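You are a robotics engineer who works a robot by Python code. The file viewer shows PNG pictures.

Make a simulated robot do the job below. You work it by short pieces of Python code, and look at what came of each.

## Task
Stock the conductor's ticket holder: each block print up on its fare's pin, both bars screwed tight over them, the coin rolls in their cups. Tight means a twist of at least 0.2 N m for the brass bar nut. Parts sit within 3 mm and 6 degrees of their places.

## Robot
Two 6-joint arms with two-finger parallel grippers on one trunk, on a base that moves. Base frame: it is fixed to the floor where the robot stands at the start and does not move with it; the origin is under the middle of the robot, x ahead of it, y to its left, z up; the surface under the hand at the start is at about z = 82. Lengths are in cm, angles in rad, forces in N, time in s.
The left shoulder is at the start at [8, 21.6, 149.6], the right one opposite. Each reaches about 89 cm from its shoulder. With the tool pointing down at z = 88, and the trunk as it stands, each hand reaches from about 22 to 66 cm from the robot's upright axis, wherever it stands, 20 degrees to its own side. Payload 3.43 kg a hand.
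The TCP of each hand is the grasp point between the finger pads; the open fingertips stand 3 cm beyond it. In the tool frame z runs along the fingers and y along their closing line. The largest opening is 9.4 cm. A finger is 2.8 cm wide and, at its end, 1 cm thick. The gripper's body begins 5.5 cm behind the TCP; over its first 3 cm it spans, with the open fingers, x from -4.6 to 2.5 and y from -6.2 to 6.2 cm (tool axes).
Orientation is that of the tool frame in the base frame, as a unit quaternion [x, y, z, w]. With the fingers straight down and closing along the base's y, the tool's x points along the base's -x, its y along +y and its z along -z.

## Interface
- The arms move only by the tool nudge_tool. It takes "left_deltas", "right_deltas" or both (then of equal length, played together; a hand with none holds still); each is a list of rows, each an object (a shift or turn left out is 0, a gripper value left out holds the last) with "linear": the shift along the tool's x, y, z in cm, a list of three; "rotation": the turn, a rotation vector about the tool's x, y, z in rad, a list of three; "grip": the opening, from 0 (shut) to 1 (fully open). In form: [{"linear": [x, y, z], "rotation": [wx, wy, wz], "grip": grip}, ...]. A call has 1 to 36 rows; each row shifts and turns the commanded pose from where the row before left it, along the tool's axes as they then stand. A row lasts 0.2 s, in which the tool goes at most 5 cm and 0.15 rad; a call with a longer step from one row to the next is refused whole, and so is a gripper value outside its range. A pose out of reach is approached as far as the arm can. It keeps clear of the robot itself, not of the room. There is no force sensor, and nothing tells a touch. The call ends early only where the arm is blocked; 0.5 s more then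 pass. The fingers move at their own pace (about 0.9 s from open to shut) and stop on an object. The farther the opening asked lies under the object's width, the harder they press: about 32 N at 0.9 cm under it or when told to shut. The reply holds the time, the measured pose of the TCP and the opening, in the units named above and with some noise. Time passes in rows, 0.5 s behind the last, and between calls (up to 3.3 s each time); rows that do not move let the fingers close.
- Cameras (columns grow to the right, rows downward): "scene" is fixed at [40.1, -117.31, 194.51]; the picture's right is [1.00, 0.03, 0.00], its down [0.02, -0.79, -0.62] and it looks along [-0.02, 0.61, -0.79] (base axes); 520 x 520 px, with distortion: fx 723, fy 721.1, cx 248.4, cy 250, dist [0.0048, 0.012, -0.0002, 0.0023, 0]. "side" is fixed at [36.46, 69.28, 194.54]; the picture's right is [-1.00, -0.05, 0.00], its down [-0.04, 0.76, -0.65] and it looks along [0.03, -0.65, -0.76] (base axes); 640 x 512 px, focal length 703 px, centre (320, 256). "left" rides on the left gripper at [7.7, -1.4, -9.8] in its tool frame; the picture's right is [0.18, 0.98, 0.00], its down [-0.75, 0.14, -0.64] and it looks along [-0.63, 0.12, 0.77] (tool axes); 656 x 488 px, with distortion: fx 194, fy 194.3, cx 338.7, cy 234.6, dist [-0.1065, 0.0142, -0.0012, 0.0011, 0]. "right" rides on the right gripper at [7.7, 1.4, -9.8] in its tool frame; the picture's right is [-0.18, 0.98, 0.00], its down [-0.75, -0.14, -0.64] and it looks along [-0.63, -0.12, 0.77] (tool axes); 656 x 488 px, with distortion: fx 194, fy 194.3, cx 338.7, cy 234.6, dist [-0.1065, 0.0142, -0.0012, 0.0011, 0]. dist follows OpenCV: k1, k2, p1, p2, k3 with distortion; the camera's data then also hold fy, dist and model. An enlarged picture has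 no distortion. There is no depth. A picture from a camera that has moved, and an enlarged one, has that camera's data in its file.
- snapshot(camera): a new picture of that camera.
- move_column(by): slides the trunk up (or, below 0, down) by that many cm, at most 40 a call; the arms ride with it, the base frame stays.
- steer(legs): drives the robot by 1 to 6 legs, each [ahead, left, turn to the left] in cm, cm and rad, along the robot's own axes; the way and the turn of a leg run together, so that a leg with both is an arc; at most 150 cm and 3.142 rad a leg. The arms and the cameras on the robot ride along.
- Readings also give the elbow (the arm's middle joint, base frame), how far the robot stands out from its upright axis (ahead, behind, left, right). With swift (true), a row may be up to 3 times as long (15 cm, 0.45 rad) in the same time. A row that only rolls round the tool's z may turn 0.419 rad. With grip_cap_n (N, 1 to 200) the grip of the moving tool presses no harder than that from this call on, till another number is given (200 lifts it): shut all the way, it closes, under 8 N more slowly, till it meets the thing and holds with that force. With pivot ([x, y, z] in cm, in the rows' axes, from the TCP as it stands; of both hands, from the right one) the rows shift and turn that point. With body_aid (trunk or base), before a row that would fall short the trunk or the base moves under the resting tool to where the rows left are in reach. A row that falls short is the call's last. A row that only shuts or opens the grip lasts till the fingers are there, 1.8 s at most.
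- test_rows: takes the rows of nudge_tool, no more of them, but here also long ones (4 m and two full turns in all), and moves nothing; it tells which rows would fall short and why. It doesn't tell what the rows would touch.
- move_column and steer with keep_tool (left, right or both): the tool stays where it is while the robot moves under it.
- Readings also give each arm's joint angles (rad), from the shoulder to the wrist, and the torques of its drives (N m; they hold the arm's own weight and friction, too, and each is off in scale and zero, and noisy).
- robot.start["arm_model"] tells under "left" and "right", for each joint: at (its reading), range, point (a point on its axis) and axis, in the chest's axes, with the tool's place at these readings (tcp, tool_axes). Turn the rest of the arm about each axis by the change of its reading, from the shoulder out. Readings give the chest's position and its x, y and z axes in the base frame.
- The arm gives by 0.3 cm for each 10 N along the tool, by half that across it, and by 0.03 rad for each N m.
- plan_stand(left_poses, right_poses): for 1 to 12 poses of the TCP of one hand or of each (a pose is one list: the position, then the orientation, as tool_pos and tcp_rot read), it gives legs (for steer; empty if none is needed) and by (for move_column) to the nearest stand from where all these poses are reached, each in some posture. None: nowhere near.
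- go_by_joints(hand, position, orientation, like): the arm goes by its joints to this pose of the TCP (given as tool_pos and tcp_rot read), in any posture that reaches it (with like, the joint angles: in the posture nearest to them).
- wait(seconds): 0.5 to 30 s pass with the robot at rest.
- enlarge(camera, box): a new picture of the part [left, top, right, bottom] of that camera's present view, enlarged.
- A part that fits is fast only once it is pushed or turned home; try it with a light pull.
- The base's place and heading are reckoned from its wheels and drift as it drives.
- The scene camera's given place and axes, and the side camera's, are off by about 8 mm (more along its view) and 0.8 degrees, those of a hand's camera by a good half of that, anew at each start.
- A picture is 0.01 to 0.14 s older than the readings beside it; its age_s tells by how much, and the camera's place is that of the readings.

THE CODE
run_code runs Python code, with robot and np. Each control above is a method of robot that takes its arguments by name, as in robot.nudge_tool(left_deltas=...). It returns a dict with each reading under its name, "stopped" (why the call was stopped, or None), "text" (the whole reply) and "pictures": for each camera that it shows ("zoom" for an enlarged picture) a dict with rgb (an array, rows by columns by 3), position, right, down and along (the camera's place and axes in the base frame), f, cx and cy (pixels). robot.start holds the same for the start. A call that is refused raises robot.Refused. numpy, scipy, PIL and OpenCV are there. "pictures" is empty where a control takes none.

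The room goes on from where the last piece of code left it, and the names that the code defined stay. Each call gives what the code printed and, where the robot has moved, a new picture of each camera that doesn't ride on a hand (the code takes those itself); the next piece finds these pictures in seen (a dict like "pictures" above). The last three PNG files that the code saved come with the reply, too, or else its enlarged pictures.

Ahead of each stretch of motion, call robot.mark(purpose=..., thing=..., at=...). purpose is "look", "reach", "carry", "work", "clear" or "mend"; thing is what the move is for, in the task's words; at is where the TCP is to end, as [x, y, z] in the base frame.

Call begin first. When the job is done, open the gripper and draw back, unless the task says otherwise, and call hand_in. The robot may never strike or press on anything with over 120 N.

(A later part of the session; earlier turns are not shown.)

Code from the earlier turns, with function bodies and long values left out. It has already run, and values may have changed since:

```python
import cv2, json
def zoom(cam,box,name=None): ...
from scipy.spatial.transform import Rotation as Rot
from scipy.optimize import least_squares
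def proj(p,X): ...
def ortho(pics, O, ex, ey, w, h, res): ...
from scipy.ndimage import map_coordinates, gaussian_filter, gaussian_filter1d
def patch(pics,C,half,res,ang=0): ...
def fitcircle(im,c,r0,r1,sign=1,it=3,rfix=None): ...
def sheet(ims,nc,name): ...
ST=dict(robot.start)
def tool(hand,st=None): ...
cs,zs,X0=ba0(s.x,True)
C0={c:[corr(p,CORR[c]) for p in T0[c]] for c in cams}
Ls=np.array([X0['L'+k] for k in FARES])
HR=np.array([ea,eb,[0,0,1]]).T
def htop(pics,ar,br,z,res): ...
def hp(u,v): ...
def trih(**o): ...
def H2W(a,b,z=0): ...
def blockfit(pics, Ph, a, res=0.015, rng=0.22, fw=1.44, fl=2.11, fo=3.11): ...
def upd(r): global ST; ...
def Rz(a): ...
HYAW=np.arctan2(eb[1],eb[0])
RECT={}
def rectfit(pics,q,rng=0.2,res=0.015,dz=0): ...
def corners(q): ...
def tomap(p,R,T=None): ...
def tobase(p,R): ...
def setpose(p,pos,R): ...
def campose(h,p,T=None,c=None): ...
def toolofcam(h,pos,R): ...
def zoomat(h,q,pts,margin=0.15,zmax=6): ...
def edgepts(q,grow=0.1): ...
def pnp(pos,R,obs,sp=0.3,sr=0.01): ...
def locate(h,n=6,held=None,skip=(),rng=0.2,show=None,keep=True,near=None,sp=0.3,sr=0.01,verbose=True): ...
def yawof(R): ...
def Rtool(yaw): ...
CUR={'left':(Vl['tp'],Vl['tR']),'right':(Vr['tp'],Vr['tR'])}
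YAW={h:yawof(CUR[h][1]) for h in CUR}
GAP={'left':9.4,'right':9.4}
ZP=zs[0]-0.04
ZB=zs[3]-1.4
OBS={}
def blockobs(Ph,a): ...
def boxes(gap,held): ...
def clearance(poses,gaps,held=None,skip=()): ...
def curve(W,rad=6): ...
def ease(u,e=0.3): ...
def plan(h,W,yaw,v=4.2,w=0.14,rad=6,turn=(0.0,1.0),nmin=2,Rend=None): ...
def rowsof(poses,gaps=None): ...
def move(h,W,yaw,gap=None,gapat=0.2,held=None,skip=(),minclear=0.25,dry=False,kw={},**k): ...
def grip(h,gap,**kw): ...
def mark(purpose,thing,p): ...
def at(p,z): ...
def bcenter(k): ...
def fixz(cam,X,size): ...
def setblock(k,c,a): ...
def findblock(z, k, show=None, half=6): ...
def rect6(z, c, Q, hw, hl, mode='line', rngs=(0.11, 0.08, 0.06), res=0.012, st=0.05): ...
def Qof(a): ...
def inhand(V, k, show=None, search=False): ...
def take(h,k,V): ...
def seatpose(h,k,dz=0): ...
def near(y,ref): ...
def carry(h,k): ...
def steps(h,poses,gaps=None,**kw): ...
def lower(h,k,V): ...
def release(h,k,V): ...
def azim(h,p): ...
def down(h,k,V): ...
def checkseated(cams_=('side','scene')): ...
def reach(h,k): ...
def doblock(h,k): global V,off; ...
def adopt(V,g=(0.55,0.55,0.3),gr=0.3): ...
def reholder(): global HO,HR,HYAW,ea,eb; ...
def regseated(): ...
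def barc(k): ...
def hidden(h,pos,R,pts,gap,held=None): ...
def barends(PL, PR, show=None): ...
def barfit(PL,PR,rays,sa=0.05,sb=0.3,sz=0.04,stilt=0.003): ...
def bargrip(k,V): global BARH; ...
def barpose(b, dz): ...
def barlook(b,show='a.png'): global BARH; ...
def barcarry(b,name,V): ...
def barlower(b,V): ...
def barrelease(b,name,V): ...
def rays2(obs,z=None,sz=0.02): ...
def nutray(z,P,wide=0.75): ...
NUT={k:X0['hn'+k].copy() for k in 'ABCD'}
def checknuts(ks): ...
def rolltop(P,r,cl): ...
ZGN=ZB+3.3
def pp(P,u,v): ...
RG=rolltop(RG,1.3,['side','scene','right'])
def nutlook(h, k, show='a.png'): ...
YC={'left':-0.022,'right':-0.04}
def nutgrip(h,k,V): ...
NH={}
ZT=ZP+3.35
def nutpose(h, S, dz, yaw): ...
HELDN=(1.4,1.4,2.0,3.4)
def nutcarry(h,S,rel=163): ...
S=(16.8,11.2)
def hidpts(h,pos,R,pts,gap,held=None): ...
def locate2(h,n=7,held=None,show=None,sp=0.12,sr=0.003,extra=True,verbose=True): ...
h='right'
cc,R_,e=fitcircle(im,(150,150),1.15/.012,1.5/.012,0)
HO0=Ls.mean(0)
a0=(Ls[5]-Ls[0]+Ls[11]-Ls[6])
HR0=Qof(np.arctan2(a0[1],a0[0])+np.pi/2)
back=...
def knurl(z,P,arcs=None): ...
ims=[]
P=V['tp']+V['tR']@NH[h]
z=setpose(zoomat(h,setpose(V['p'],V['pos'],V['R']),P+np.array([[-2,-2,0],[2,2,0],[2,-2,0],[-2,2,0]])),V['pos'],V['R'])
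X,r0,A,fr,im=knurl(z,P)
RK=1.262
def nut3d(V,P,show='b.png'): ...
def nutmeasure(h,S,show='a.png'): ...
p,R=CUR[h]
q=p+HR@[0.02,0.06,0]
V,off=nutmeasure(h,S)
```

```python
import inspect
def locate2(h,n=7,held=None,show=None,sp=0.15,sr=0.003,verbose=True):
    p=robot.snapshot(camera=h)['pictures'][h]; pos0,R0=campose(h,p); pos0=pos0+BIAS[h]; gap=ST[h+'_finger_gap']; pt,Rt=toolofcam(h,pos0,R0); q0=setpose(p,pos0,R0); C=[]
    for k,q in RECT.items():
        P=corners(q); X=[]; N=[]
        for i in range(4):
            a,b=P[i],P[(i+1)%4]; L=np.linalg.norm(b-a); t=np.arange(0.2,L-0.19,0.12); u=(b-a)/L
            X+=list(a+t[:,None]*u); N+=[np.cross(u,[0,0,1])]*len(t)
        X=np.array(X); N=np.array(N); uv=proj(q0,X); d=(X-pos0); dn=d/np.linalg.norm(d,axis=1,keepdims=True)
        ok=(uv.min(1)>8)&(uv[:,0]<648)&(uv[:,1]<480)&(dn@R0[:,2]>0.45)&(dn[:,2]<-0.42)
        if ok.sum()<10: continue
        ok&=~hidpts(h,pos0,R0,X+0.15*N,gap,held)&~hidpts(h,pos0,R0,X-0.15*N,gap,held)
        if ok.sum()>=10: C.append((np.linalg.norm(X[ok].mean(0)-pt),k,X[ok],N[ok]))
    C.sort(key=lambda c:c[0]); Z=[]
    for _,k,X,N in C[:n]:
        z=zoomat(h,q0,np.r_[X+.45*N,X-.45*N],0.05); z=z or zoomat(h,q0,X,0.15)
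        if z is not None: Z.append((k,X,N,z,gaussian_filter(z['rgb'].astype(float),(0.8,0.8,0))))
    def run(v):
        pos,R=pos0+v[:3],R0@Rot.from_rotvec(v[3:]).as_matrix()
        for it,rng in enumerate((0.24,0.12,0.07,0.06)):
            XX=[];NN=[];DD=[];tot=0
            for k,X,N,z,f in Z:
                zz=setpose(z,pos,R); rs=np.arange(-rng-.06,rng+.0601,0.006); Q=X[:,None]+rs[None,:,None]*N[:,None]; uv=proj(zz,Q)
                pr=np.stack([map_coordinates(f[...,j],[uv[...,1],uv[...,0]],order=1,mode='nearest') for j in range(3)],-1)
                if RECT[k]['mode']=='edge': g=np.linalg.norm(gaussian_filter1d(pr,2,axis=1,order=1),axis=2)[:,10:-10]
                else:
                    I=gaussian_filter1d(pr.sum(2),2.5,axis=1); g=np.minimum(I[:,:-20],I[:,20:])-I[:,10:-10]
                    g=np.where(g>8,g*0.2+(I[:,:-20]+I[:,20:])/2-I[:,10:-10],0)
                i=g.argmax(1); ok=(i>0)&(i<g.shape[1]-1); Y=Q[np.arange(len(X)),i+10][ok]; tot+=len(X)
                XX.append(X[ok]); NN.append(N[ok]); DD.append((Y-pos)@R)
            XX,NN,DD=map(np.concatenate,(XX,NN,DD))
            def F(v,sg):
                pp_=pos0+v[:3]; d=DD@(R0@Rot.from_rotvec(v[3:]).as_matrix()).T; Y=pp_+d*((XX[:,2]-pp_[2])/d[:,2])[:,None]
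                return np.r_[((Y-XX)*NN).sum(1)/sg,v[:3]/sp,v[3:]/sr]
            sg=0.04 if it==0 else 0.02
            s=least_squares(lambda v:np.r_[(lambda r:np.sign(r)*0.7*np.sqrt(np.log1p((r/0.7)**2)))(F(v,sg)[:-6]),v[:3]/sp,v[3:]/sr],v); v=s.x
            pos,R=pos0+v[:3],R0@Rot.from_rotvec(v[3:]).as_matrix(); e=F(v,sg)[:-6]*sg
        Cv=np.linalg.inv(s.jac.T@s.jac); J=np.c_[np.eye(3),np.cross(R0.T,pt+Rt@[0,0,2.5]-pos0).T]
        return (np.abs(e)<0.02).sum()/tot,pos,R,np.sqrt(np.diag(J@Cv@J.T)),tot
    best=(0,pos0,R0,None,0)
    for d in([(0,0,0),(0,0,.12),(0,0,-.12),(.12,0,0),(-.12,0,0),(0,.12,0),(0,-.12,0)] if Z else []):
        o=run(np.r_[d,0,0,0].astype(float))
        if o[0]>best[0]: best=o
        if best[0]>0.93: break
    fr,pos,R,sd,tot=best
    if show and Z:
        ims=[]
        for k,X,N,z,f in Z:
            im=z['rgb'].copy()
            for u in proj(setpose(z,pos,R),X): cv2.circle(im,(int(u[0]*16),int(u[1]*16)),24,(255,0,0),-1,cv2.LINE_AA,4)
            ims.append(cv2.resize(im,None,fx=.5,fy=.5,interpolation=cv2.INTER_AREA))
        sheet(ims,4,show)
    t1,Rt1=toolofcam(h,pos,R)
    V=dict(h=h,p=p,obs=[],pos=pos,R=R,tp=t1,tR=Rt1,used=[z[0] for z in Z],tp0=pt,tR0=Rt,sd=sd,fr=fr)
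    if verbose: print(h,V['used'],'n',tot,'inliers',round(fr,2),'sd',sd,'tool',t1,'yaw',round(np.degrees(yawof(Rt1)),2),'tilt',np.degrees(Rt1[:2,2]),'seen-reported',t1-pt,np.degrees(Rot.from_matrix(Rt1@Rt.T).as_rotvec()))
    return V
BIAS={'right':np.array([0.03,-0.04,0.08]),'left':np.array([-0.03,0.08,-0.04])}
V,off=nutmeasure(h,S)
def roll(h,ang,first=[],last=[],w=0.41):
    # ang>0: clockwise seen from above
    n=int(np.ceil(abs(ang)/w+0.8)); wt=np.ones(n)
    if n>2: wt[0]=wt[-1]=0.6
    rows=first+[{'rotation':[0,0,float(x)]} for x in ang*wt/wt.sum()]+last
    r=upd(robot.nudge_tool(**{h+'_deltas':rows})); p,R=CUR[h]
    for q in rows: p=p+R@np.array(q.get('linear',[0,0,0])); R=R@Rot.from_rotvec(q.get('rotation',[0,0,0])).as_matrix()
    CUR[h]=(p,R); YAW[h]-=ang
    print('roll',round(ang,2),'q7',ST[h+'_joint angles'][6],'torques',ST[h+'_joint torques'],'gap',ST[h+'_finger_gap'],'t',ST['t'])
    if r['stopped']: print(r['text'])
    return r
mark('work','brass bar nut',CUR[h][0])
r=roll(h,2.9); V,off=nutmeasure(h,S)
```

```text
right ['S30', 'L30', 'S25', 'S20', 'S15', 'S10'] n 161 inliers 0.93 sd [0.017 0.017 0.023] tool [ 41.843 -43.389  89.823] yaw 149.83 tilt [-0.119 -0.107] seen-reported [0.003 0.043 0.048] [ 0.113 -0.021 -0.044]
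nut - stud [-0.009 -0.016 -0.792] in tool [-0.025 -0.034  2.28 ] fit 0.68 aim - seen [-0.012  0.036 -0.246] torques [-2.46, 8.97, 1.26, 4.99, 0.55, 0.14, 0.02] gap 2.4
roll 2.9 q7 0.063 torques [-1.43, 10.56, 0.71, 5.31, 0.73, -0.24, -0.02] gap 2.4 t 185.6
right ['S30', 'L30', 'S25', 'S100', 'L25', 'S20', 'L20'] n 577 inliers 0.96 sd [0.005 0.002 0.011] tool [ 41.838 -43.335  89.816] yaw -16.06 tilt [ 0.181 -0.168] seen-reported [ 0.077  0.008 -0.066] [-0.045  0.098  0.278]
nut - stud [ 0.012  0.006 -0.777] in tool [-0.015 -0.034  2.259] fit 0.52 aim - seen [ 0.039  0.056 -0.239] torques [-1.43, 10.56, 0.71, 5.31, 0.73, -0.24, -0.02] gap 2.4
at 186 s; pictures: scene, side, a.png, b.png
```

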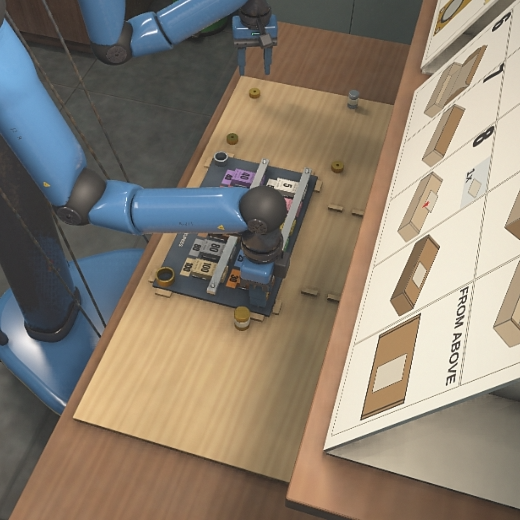

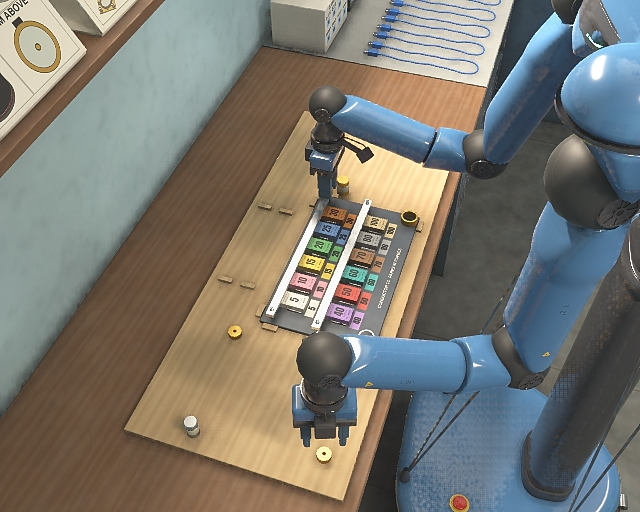

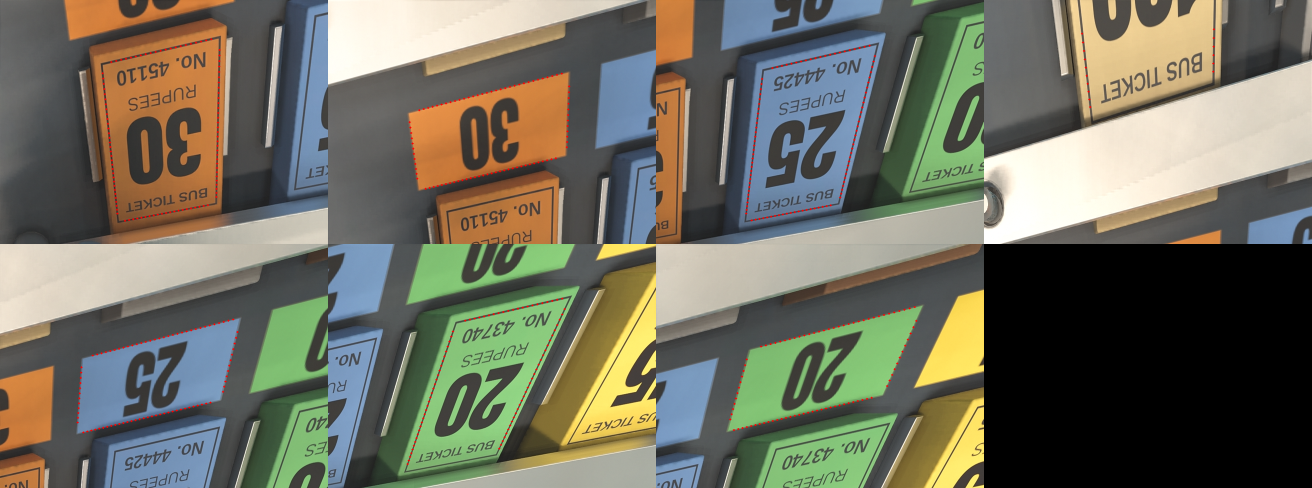

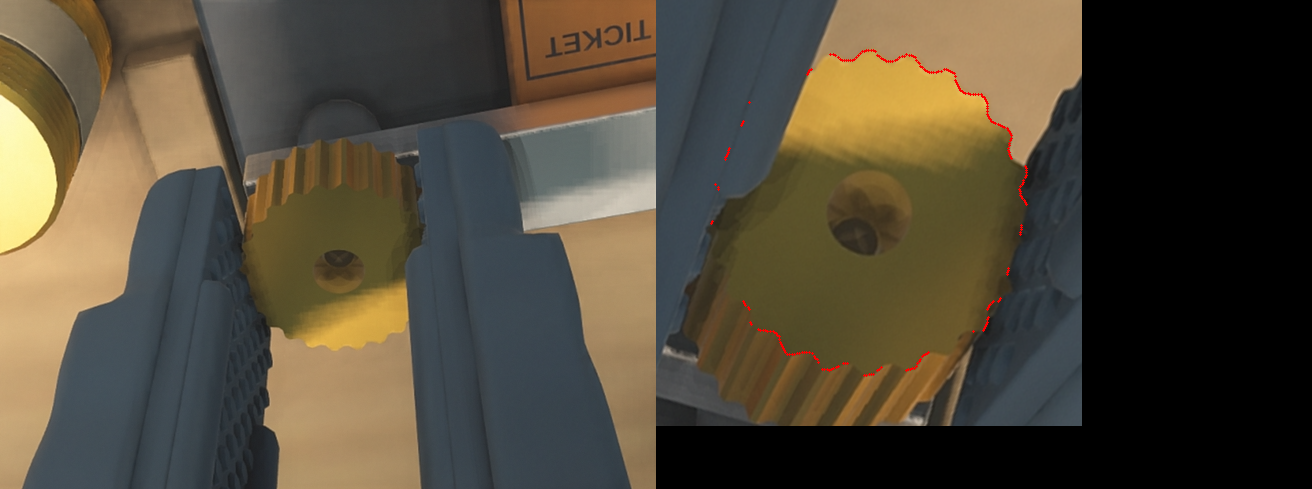

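```python
r=roll(h,2.85); V,off=nutmeasure(h,S); print(r['text'])
```

```text
roll 2.85 q7 2.911 torques [-0.94, 11.35, 0.38, 6.13, 0.35, 0.02, 0.07] gap 2.4 t 187.5
right ['S30', 'S25', 'L25', 'S20', 'L20', 'S70', 'S15'] n 401 inliers 1.0 sd [0.016 0.007 0.014] tool [ 41.881 -43.41   89.752] yaw -179.2 tilt [-0.118 -0.061] seen-reported [-0.003 -0.093 -0.024] [ 0.012 -0.087  0.291]
nut - stud [ 0.007  0.003 -0.86 ] in tool [-0.028 -0.04   2.276] fit 0.76 aim - seen [-0.022 -0.006 -0.175] torques [-0.94, 11.35, 0.38, 6.13, 0.35, 0.02, 0.07] gap 2.4
t: 187.5
left_tool_pos: [39.56, 17.09, 92.9]
left_tcp_rot: [0.736, -0.677, 0.0, 0.0]
left_finger_gap: 4.62
left_joint angles: [0.452, -0.061, 0.0, 2.061, 0.0, -2.0, 1.381]
left_joint torques: [-0.02, 6.14, -1.82, 5.53, 0.07, -0.11, 0.04]
left_elbow: [10.66, 9.01, 103.97]
right_tool_pos: [41.74, -43.34, 89.79]
right_tcp_rot: [1.0, 0.002, 0.0, 0.001]
right_finger_gap: 2.4
right_joint angles: [0.047, 0.182, 0.0, 1.672, -0.002, -1.855, 2.911]
right_joint torques: [-0.94, 11.35, 0.38, 6.13, 0.35, 0.02, 0.07]
right_elbow: [11.28, -36.39, 105.11]
right joints allow a turn about the tool's z of: [0.0, -5.934]
trunk travel left (down, up): [-73.2, 10.8]
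robot x, y, heading: [-2.86, -11.2, -0.181]
stands out: [60.1, 36.4, 40.6, 34.4]
chest position: [-2.81, -11.18, 140.0]
chest axes: [[0.9839, -0.1786, 0.0002], [0.1786, 0.9839, -0.0002], [-0.0001, 0.0002, 1.0]]
at 187 s; pictures: scene, side, a.png, b.png
```

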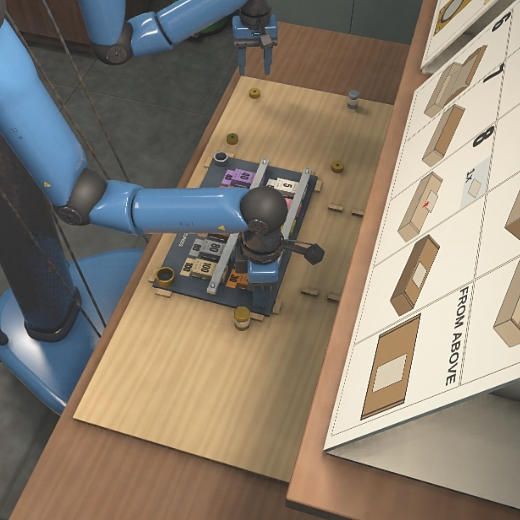

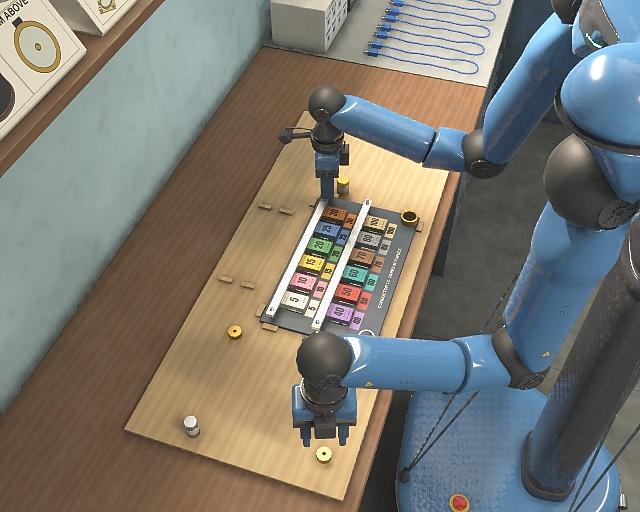

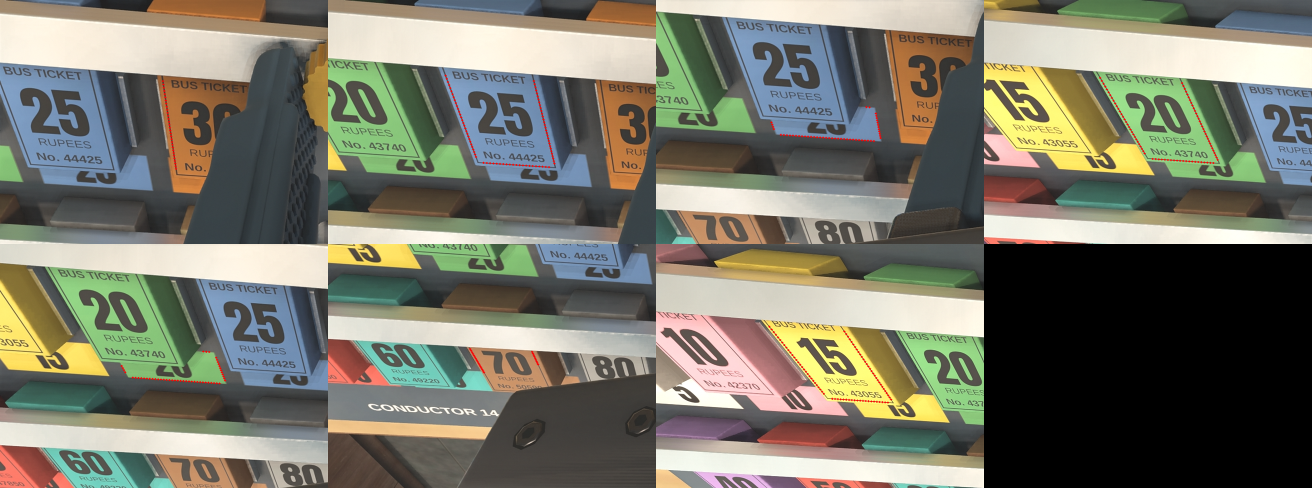

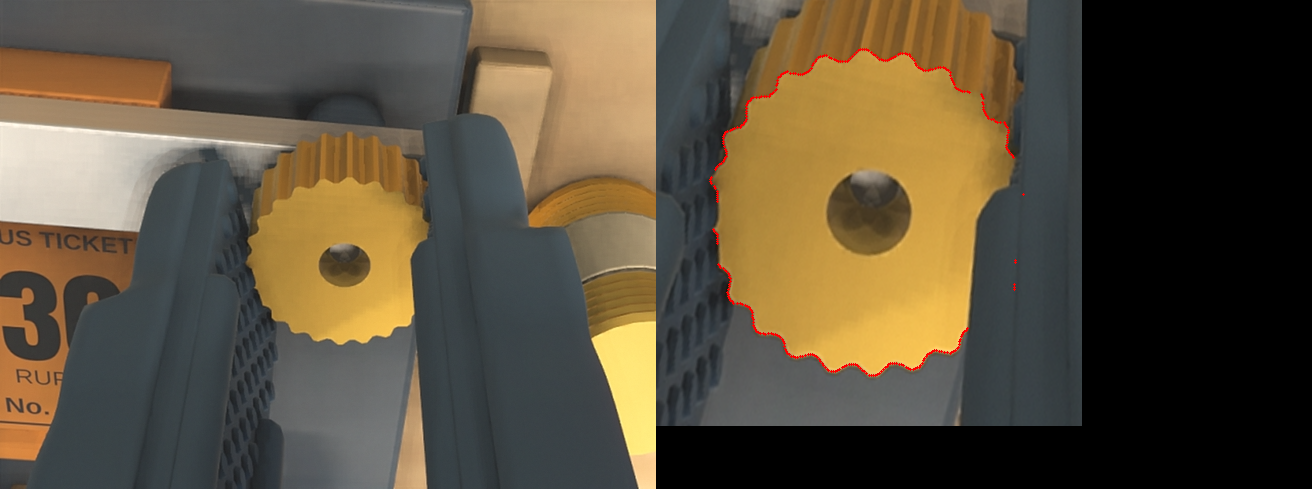

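```python
def rollrows(ang,w=0.41):
    n=int(np.ceil(abs(ang)/w+0.8)); wt=np.ones(n)
    if n>2: wt[0]=wt[-1]=0.6
    return [{'rotation':[0,0,float(x)]} for x in ang*wt/wt.sum()]
def backrows(ang,lin):
    return [{'grip':3.3/9.4},{'linear':[float(x) for x in lin],'rotation':[0,0,-0.13]}]+rollrows(-(ang-0.13))+[{'grip':1.5/9.4}]
def play(**RR):
    r=upd(robot.nudge_tool(**{h+'_deltas':rows for h,rows in RR.items()}))
    for h,rows in RR.items():
        p,R=CUR[h]
        for q in rows:
            w=q.get('rotation',[0,0,0]); p=p+R@np.array(q.get('linear',[0,0,0])); R=R@Rot.from_rotvec(w).as_matrix(); YAW[h]-=w[2]
            if 'grip' in q: GAP[h]=q['grip']*9.4
        CUR[h]=(p,R); print(h,'q7',ST[h+'_joint angles'][6],'torques',ST[h+'_joint torques'],'gap',ST[h+'_finger_gap'],'t',ST['t'])
    if r['stopped']: print(r['text']); raise RuntimeError('stopped')
    return r
mark('work','brass bar nut',CUR[h][0]-[0,0,0.2])
play(right=backrows(5.8,[0,0,0.0])+rollrows(5.8)); V,off=nutmeasure(h,S)
assert off[2]<-0.9 and off[2]>-1.0
play(right=backrows(5.8,[0,0,0.1])+rollrows(5.8)); V,off=nutmeasure(h,S)
```

```text
right q7 2.915 torques [-2.31, 12.88, 0.81, 7.83, 0.44, 0.54, 0.07] gap 2.4 t 195.5
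right ['S30', 'S25', 'L25', 'S20', 'L20', 'S70', 'S15'] n 399 inliers 1.0 sd [0.016 0.007 0.014] tool [ 41.745 -43.414  89.527] yaw -179.68 tilt [-0.149 -0.041] seen-reported [ 0.124 -0.022 -0.021] [ 0.005 -0.072  0.201]
nut - stud [ 0.01   0.002 -0.955] in tool [ 0.108 -0.04   2.147] fit 0.77 aim - seen [-0.063  0.124  0.05 ] torques [-2.31, 12.88, 0.81, 7.83, 0.44, 0.54, 0.07] gap 2.4
right q7 2.909 torques [-0.47, 13.78, 1.0, 7.94, 0.02, 0.02, -0.04] gap 2.48 t 203.5
right ['S30', 'S25', 'L25', 'S20', 'L20', 'S70', 'S15'] n 397 inliers 0.99 sd [0.016 0.007 0.014] tool [ 41.815 -43.416  89.401] yaw -179.37 tilt [-0.128 -0.008] seen-reported [ 0.081 -0.035 -0.037] [-0.071 -0.069  0.082]
nut - stud [ 0.007  0.018 -1.036] in tool [ 0.052 -0.039  2.102] fit 0.84 aim - seen [-0.045  0.056  0.076] torques [-0.47, 13.78, 1.0, 7.94, 0.02, 0.02, -0.04] gap 2.48
at 203 s; pictures: scene, side, a.png, b.png
```

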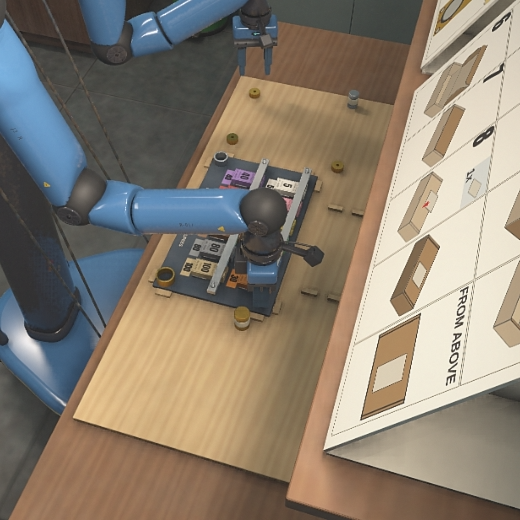

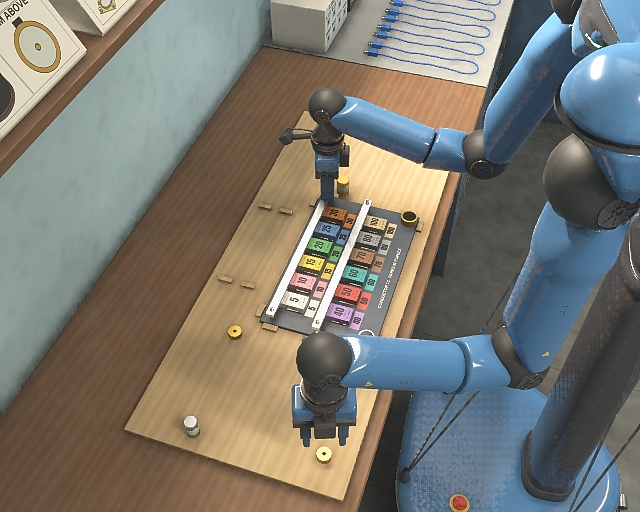

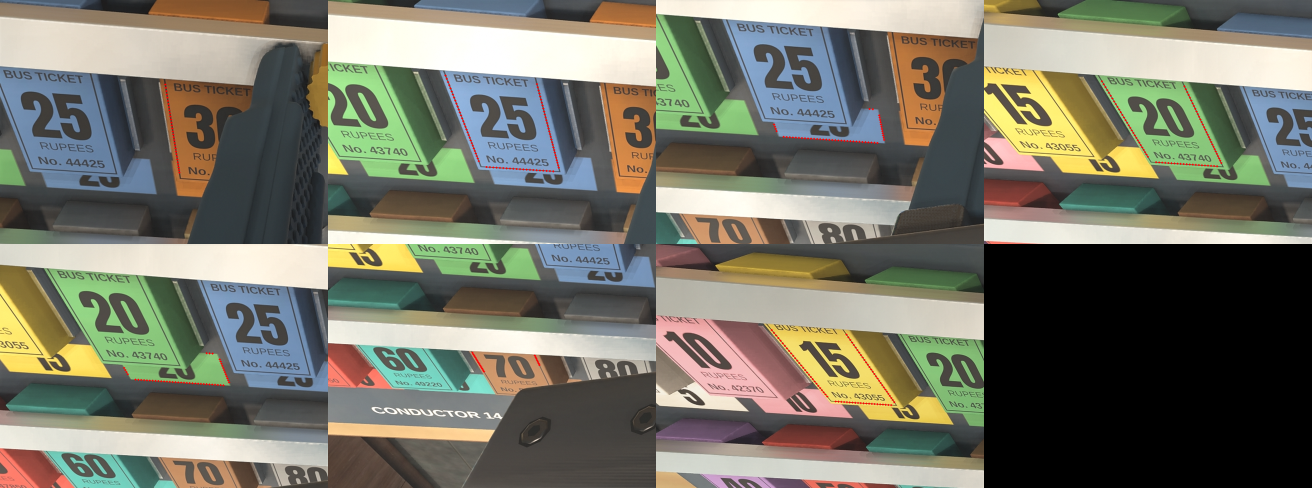

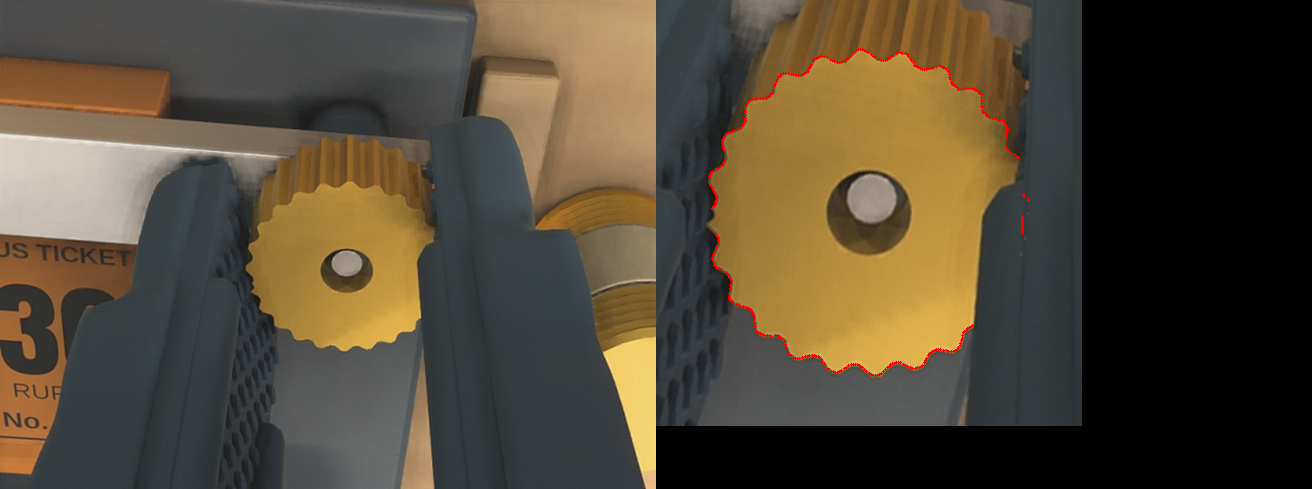

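```python
def nutlook(h,k):
    V=locate2(h,4); X,fr,im=nut3d(V,NUT[k]); t=V['tR'].T@(X-V['tp']); print('nut seen at',X-NUT[k],'fit',round(fr,2),'in tool',t)
    if fr<0.45 or np.linalg.norm(X-NUT[k])>0.5: raise RuntimeError('nut not there')
    V['tp']=NUT[k]-V['tR']@t; print('tool-aim',V['tp']-CUR[h][0]); return V
def nutgrip(h,k,V):
    adopt(V,g=(0.6,0.6,0.5)); R=Rtool(YAW[h]); c=NUT[k]-R@[0,YC[h],0]
    poses=[(at(c,ZGN+z),R) for z in(1.7,0.9,0.25,0)]
    r=upd(robot.nudge_tool(**{h+'_deltas':rowsof([CUR[h]]+poses)+[{'grip':1.5/9.4}]})); CUR[h]=poses[-1]; GAP[h]=1.5
    print('gap',ST[h+'_finger_gap'],r['stopped']); OBS.pop('n'+k); assert 2.3<ST[h+'_finger_gap']<2.62
    V=locate2(h,0,verbose=False); X,fr,im=nut3d(V,V['tp']+V['tR']@[0,YC[h],ZGN-NUT[k][2]])
    NH[h]=V['tR'].T@(X-V['tp']); print('in hand',NH[h],round(fr,2)); return V
ZGN=ZB+3.35
h='left'; checknuts('A'); c=NUT['A']
mark('reach','brass bar nut',at(c,ZGN))
move(h,[at(c,ZGN+2.2)],np.radians(112),gap=4.2,v=1.6)
V=nutlook(h,'A'); V=nutgrip(h,'A',V)
SL=(-16.8,11.2); V,off=nutcarry(h,SL,165); print(ST['left_joint angles'])
```

```text
A side [-0.  0.] True | A scene [-0.    0.01] True | 
left rows 4 clear (1.57, 'nA', 4) read-aim [0.025 0.188 0.083] gap 4.21 t 204.8 chest z 140.14
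left [] n 0 inliers 0 sd None tool [39.416 17.074 88.503] yaw 111.97 tilt [-0.136 -0.148] seen-reported [0. 0. 0.] [0. 0. 0.]
nut seen at [-0.018 -0.03   0.056] fit 1.0 in tool [ 0.114 -0.05   4.245]
tool-aim [-0.079  0.098 -0.089]
gap 2.47 None
in hand [-0.046 -0.017  2.075] 0.65
left rows 13 clear (0.47, 'stud-16.8_11.2', 13) read-aim [0.154 0.131 0.08 ] gap 2.47 t 209.7 chest z 140.14
left ['S5', 'S10', 'L5', 'L10', 'S15', 'S50', 'L15'] n 359 inliers 1.0 sd [0.01  0.005 0.014] tool [ 51.068 -11.063  90.984] yaw 140.13 tilt [-0.203 -0.103] seen-reported [ 0.043 -0.043 -0.016] [-0.066  0.101 -0.033]
nut - stud [-0.017  0.095  0.572] in tool [-0.044 -0.014  2.077] fit 0.82 aim - seen [ 0.026 -0.1   -0.074] torques [-0.04, 12.24, -1.76, 5.53, 0.28, -0.06, -0.04] gap 2.47
[-0.253, 0.319, 0.0, 1.518, 0.002, -1.84, 2.875]
at 210 s; pictures: scene, side, a.png, b.png
```

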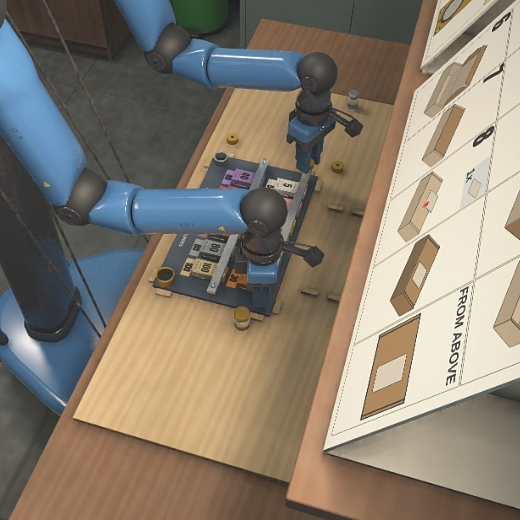

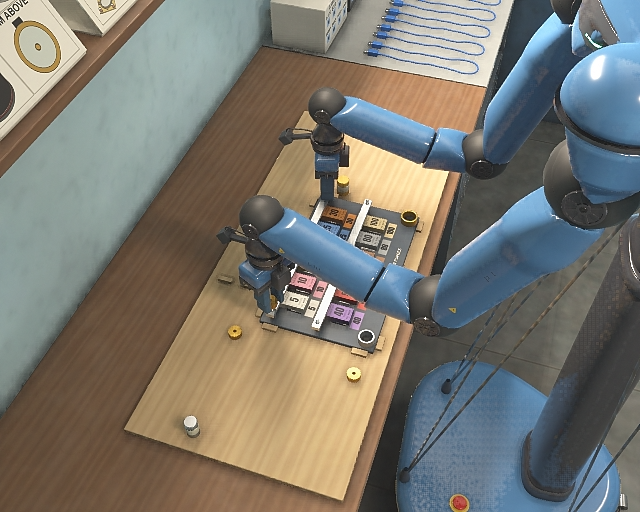

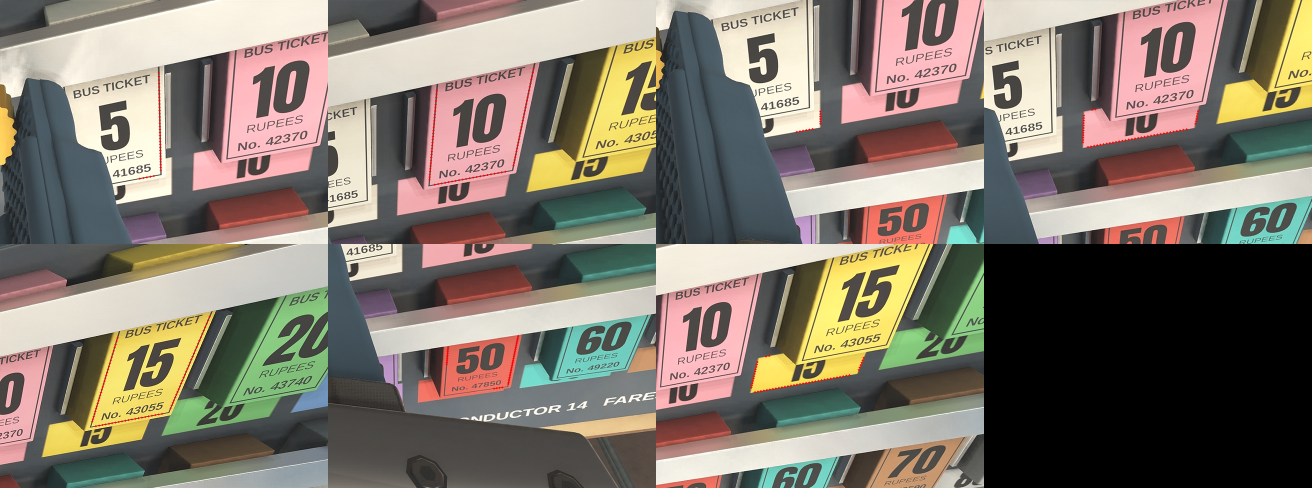

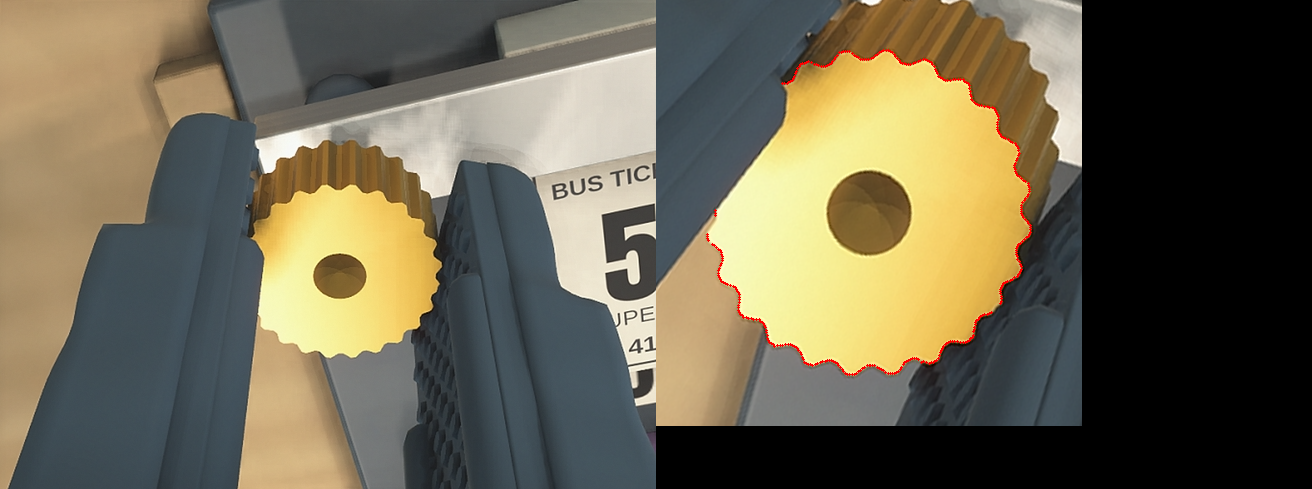

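```python
def nutdown(h,S,V):
    adopt(V,g=(0.7,0.7,0.6),gr=0.3); y=YAW[h]
    steps(h,[nutpose(h,S,d,y) for d in(0.35,0.12,-0.12,-0.45,-0.8,-0.98)])
    return nutmeasure(h,S)
V,off=nutdown('left',SL,V)
assert off[2]<-0.65
mark('work','brass bar nut',CUR['left'][0])
play(left=rollrows(5.8)); V,off=nutmeasure('left',SL)
```

```text
left ['S5', 'S10', 'L5', 'L10', 'S15', 'S50', 'L15'] n 331 inliers 0.99 sd [0.015 0.006 0.015] tool [ 50.966 -11.04   89.643] yaw 140.05 tilt [-0.185 -0.06 ] seen-reported [-0.049  0.067  0.021] [-0.015  0.059 -0.063]
nut - stud [-0.015 -0.013 -0.776] in tool [-0.048 -0.014  2.083] fit 0.84 aim - seen [ 0.018  0.004 -0.211] torques [-1.06, 9.6, -1.61, 3.09, 0.24, 0.38, 0.08] gap 2.47
left q7 -2.923 torques [-1.75, 10.98, -2.28, 3.64, 0.53, 0.32, 0.01] gap 2.47 t 214.6
left ['L5', 'S10', 'S15', 'L15', 'S20', 'L20', 'S25'] n 364 inliers 0.97 sd [0.015 0.006 0.012] tool [ 50.981 -11.041  89.561] yaw 167.86 tilt [-0.205  0.116] seen-reported [ 0.023 -0.223  0.127] [ 0.117  0.097 -0.002]
nut - stud [-0.013 -0.011 -0.842] in tool [-0.047 -0.024  2.068] fit 0.73 aim - seen [ 0.02  -0.011 -0.129] torques [-1.75, 10.98, -2.28, 3.64, 0.53, 0.32, 0.01] gap 2.47
at 215 s; pictures: scene, side, a.png, b.png
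```

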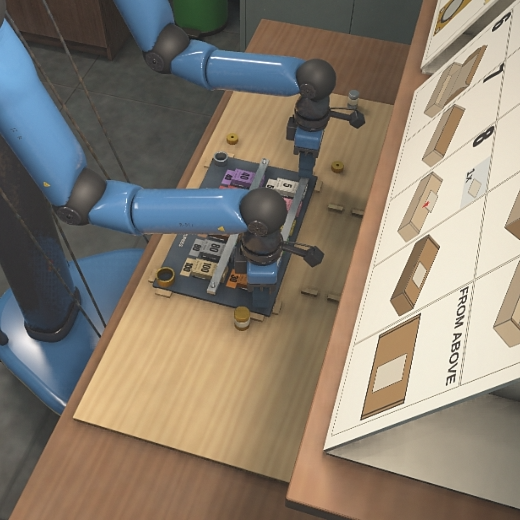

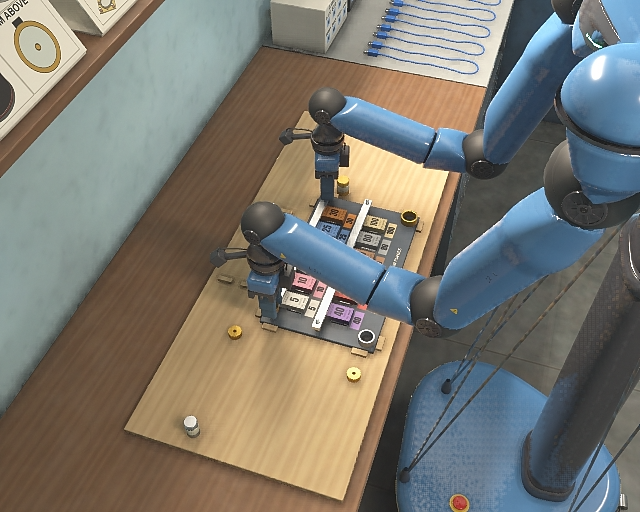

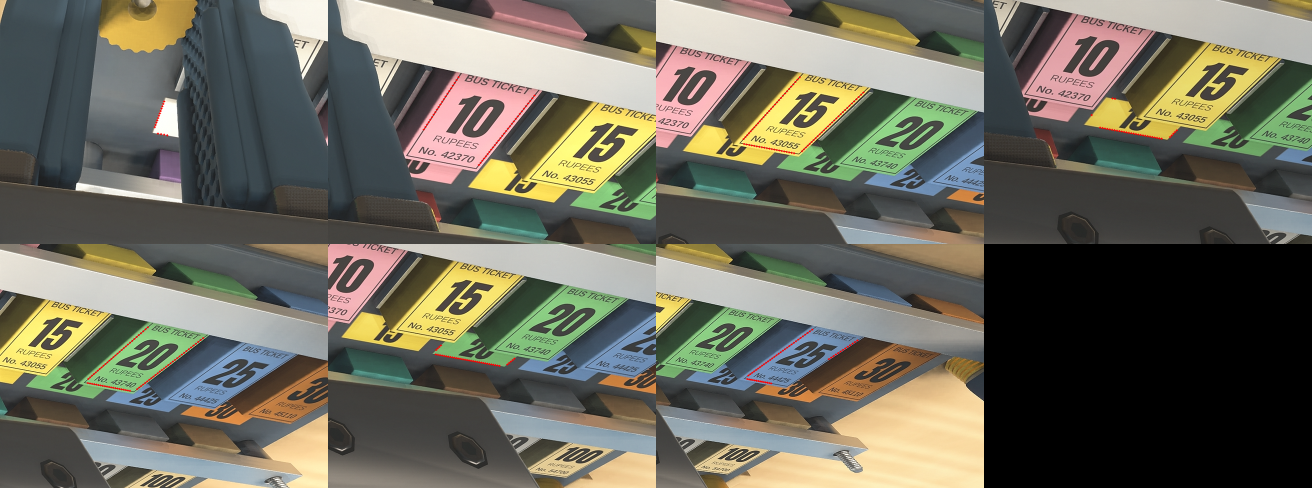

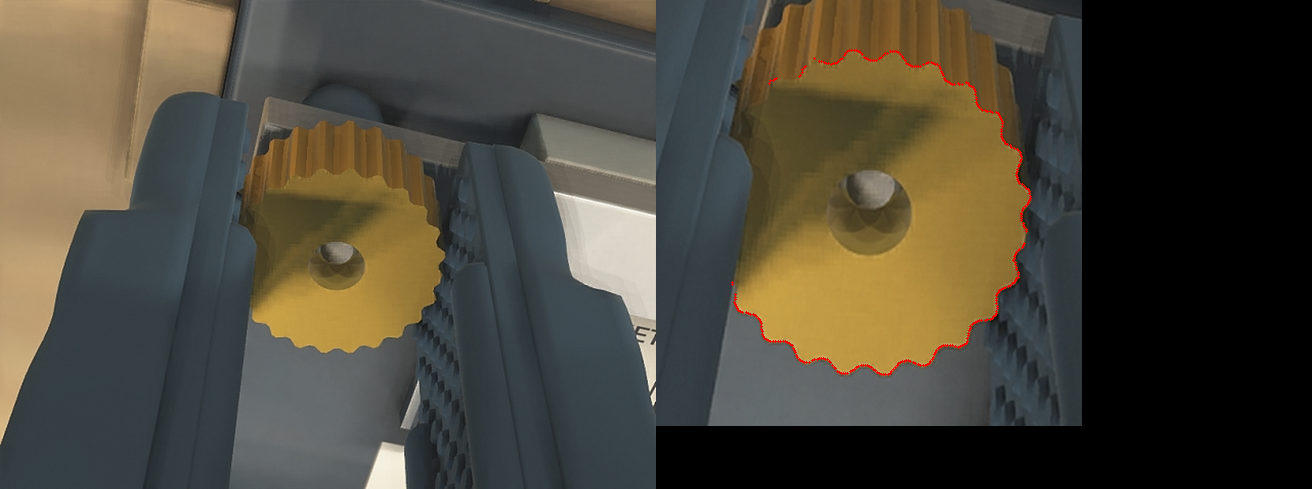

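```python
SR=(16.8,11.2)
def back(ang): return [{'grip':3.3/9.4}]+rollrows(-ang)+[{'grip':1.5/9.4}]
play(left=back(5.8)+rollrows(5.8)); V,off=nutmeasure('left',SL); assert -1.0<off[2]<-0.88
play(left=back(5.8)+rollrows(5.8)); V,off=nutmeasure('left',SL); assert -1.07<off[2]<-0.98
Vr,offr=nutmeasure('right',SR)
play(left=back(5.8)+rollrows(5.8),right=back(5.8)+rollrows(5.8)); Vl,offl=nutmeasure('left',SL); Vr,offr=nutmeasure('right',SR)
sheet([Vl['nim'],Vr['nim']],2,'b.png')
sheet([fixz('side',at(H2W(*SL),86),6)['rgb'],fixz('scene',at(H2W(*SR),86),6)['rgb']],2,'a.png')
```

```text
left q7 -2.925 torques [-1.46, 13.58, -2.07, 6.36, 0.5, 0.24, 0.06] gap 2.42 t 222.4
left ['L5', 'S10', 'S15', 'L15', 'S20', 'S25'] n 316 inliers 0.95 sd [0.016 0.007 0.012] tool [ 50.98  -11.033  89.214] yaw 167.77 tilt [0.056 0.03 ] seen-reported [ 0.008  0.146 -0.017] [0.032 0.081 0.125]
nut - stud [-0.016 -0.021 -0.94 ] in tool [-0.064 -0.021  1.819] fit 0.68 aim - seen [ 0.028 -0.008  0.218] torques [-1.46, 13.58, -2.07, 6.36, 0.5, 0.24, 0.06] gap 2.42
left q7 -2.923 torques [-1.98, 15.9, -1.65, 8.58, 0.34, -0.07, 0.11] gap 2.43 t 231.1
left ['L5', 'S10', 'S15', 'L15', 'S20', 'L20', 'S25'] n 361 inliers 0.96 sd [0.015 0.006 0.011] tool [ 50.991 -11.035  89.226] yaw 167.8 tilt [-0.265  0.045] seen-reported [-0.112  0.016 -0.172] [0.036 0.059 0.129]
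nut - stud [-0.015 -0.015 -1.037] in tool [-0.058 -0.021  1.928] fit 0.7 aim - seen [ 0.029 -0.019  0.206] torques [-1.98, 15.9, -1.65, 8.58, 0.34, -0.07, 0.11] gap 2.43
right ['S30', 'S25', 'L25', 'S20', 'L20', 'S70', 'S15'] n 393 inliers 1.0 sd [0.015 0.007 0.014] tool [ 41.837 -43.412  89.425] yaw -179.31 tilt [-0.201 -0.249] seen-reported [-0.046  0.155 -0.017] [-0.074  0.014  0.02 ]
nut - stud [ 0.01   0.031 -1.016] in tool [ 0.045 -0.037  2.105] fit 0.82 aim - seen [-0.036  0.036  0.052] torques [-1.32, 13.85, 0.66, 8.59, 0.51, 0.31, -0.05] gap 2.48
left q7 -2.92 torques [-1.42, 13.36, -1.97, 7.21, 0.2, -0.13, 0.0] gap 2.47 t 239.3
right q7 2.915 torques [-2.06, 13.49, 1.05, 8.88, 0.52, 0.49, 0.07] gap 2.46 t 239.3
left ['L5', 'S10', 'S15', 'L15', 'S20', 'L20', 'S25'] n 370 inliers 0.95 sd [0.014 0.006 0.011] tool [ 51.    -11.034  89.399] yaw 168.15 tilt [-0.017  0.015] seen-reported [ 0.13   0.025 -0.011] [0.068 0.089 0.277]
nut - stud [-0.015  0.006 -1.119] in tool [-0.054 -0.017  2.184] fit 0.76 aim - seen [ 0.032 -0.028  0.033] torques [-1.42, 13.36, -1.97, 7.21, 0.2, -0.13, 0.0] gap 2.47
right ['S30', 'S25', 'L25', 'S20', 'L20', 'S70', 'S15'] n 396 inliers 1.0 sd [0.016 0.008 0.015] tool [ 41.765 -43.417  89.354] yaw -179.61 tilt [-0.175 -0.027] seen-reported [ 0.063  0.044 -0.02 ] [ 0.005 -0.084  0.179]
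nut - stud [ 0.011  0.004 -1.13 ] in tool [ 0.09  -0.041  2.149] fit 0.81 aim - seen [-0.06   0.103  0.123] torques [-2.06, 13.49, 1.05, 8.88, 0.52, 0.49, 0.07] gap 2.46
at 239 s; pictures: scene, side, b.png, a.png
```

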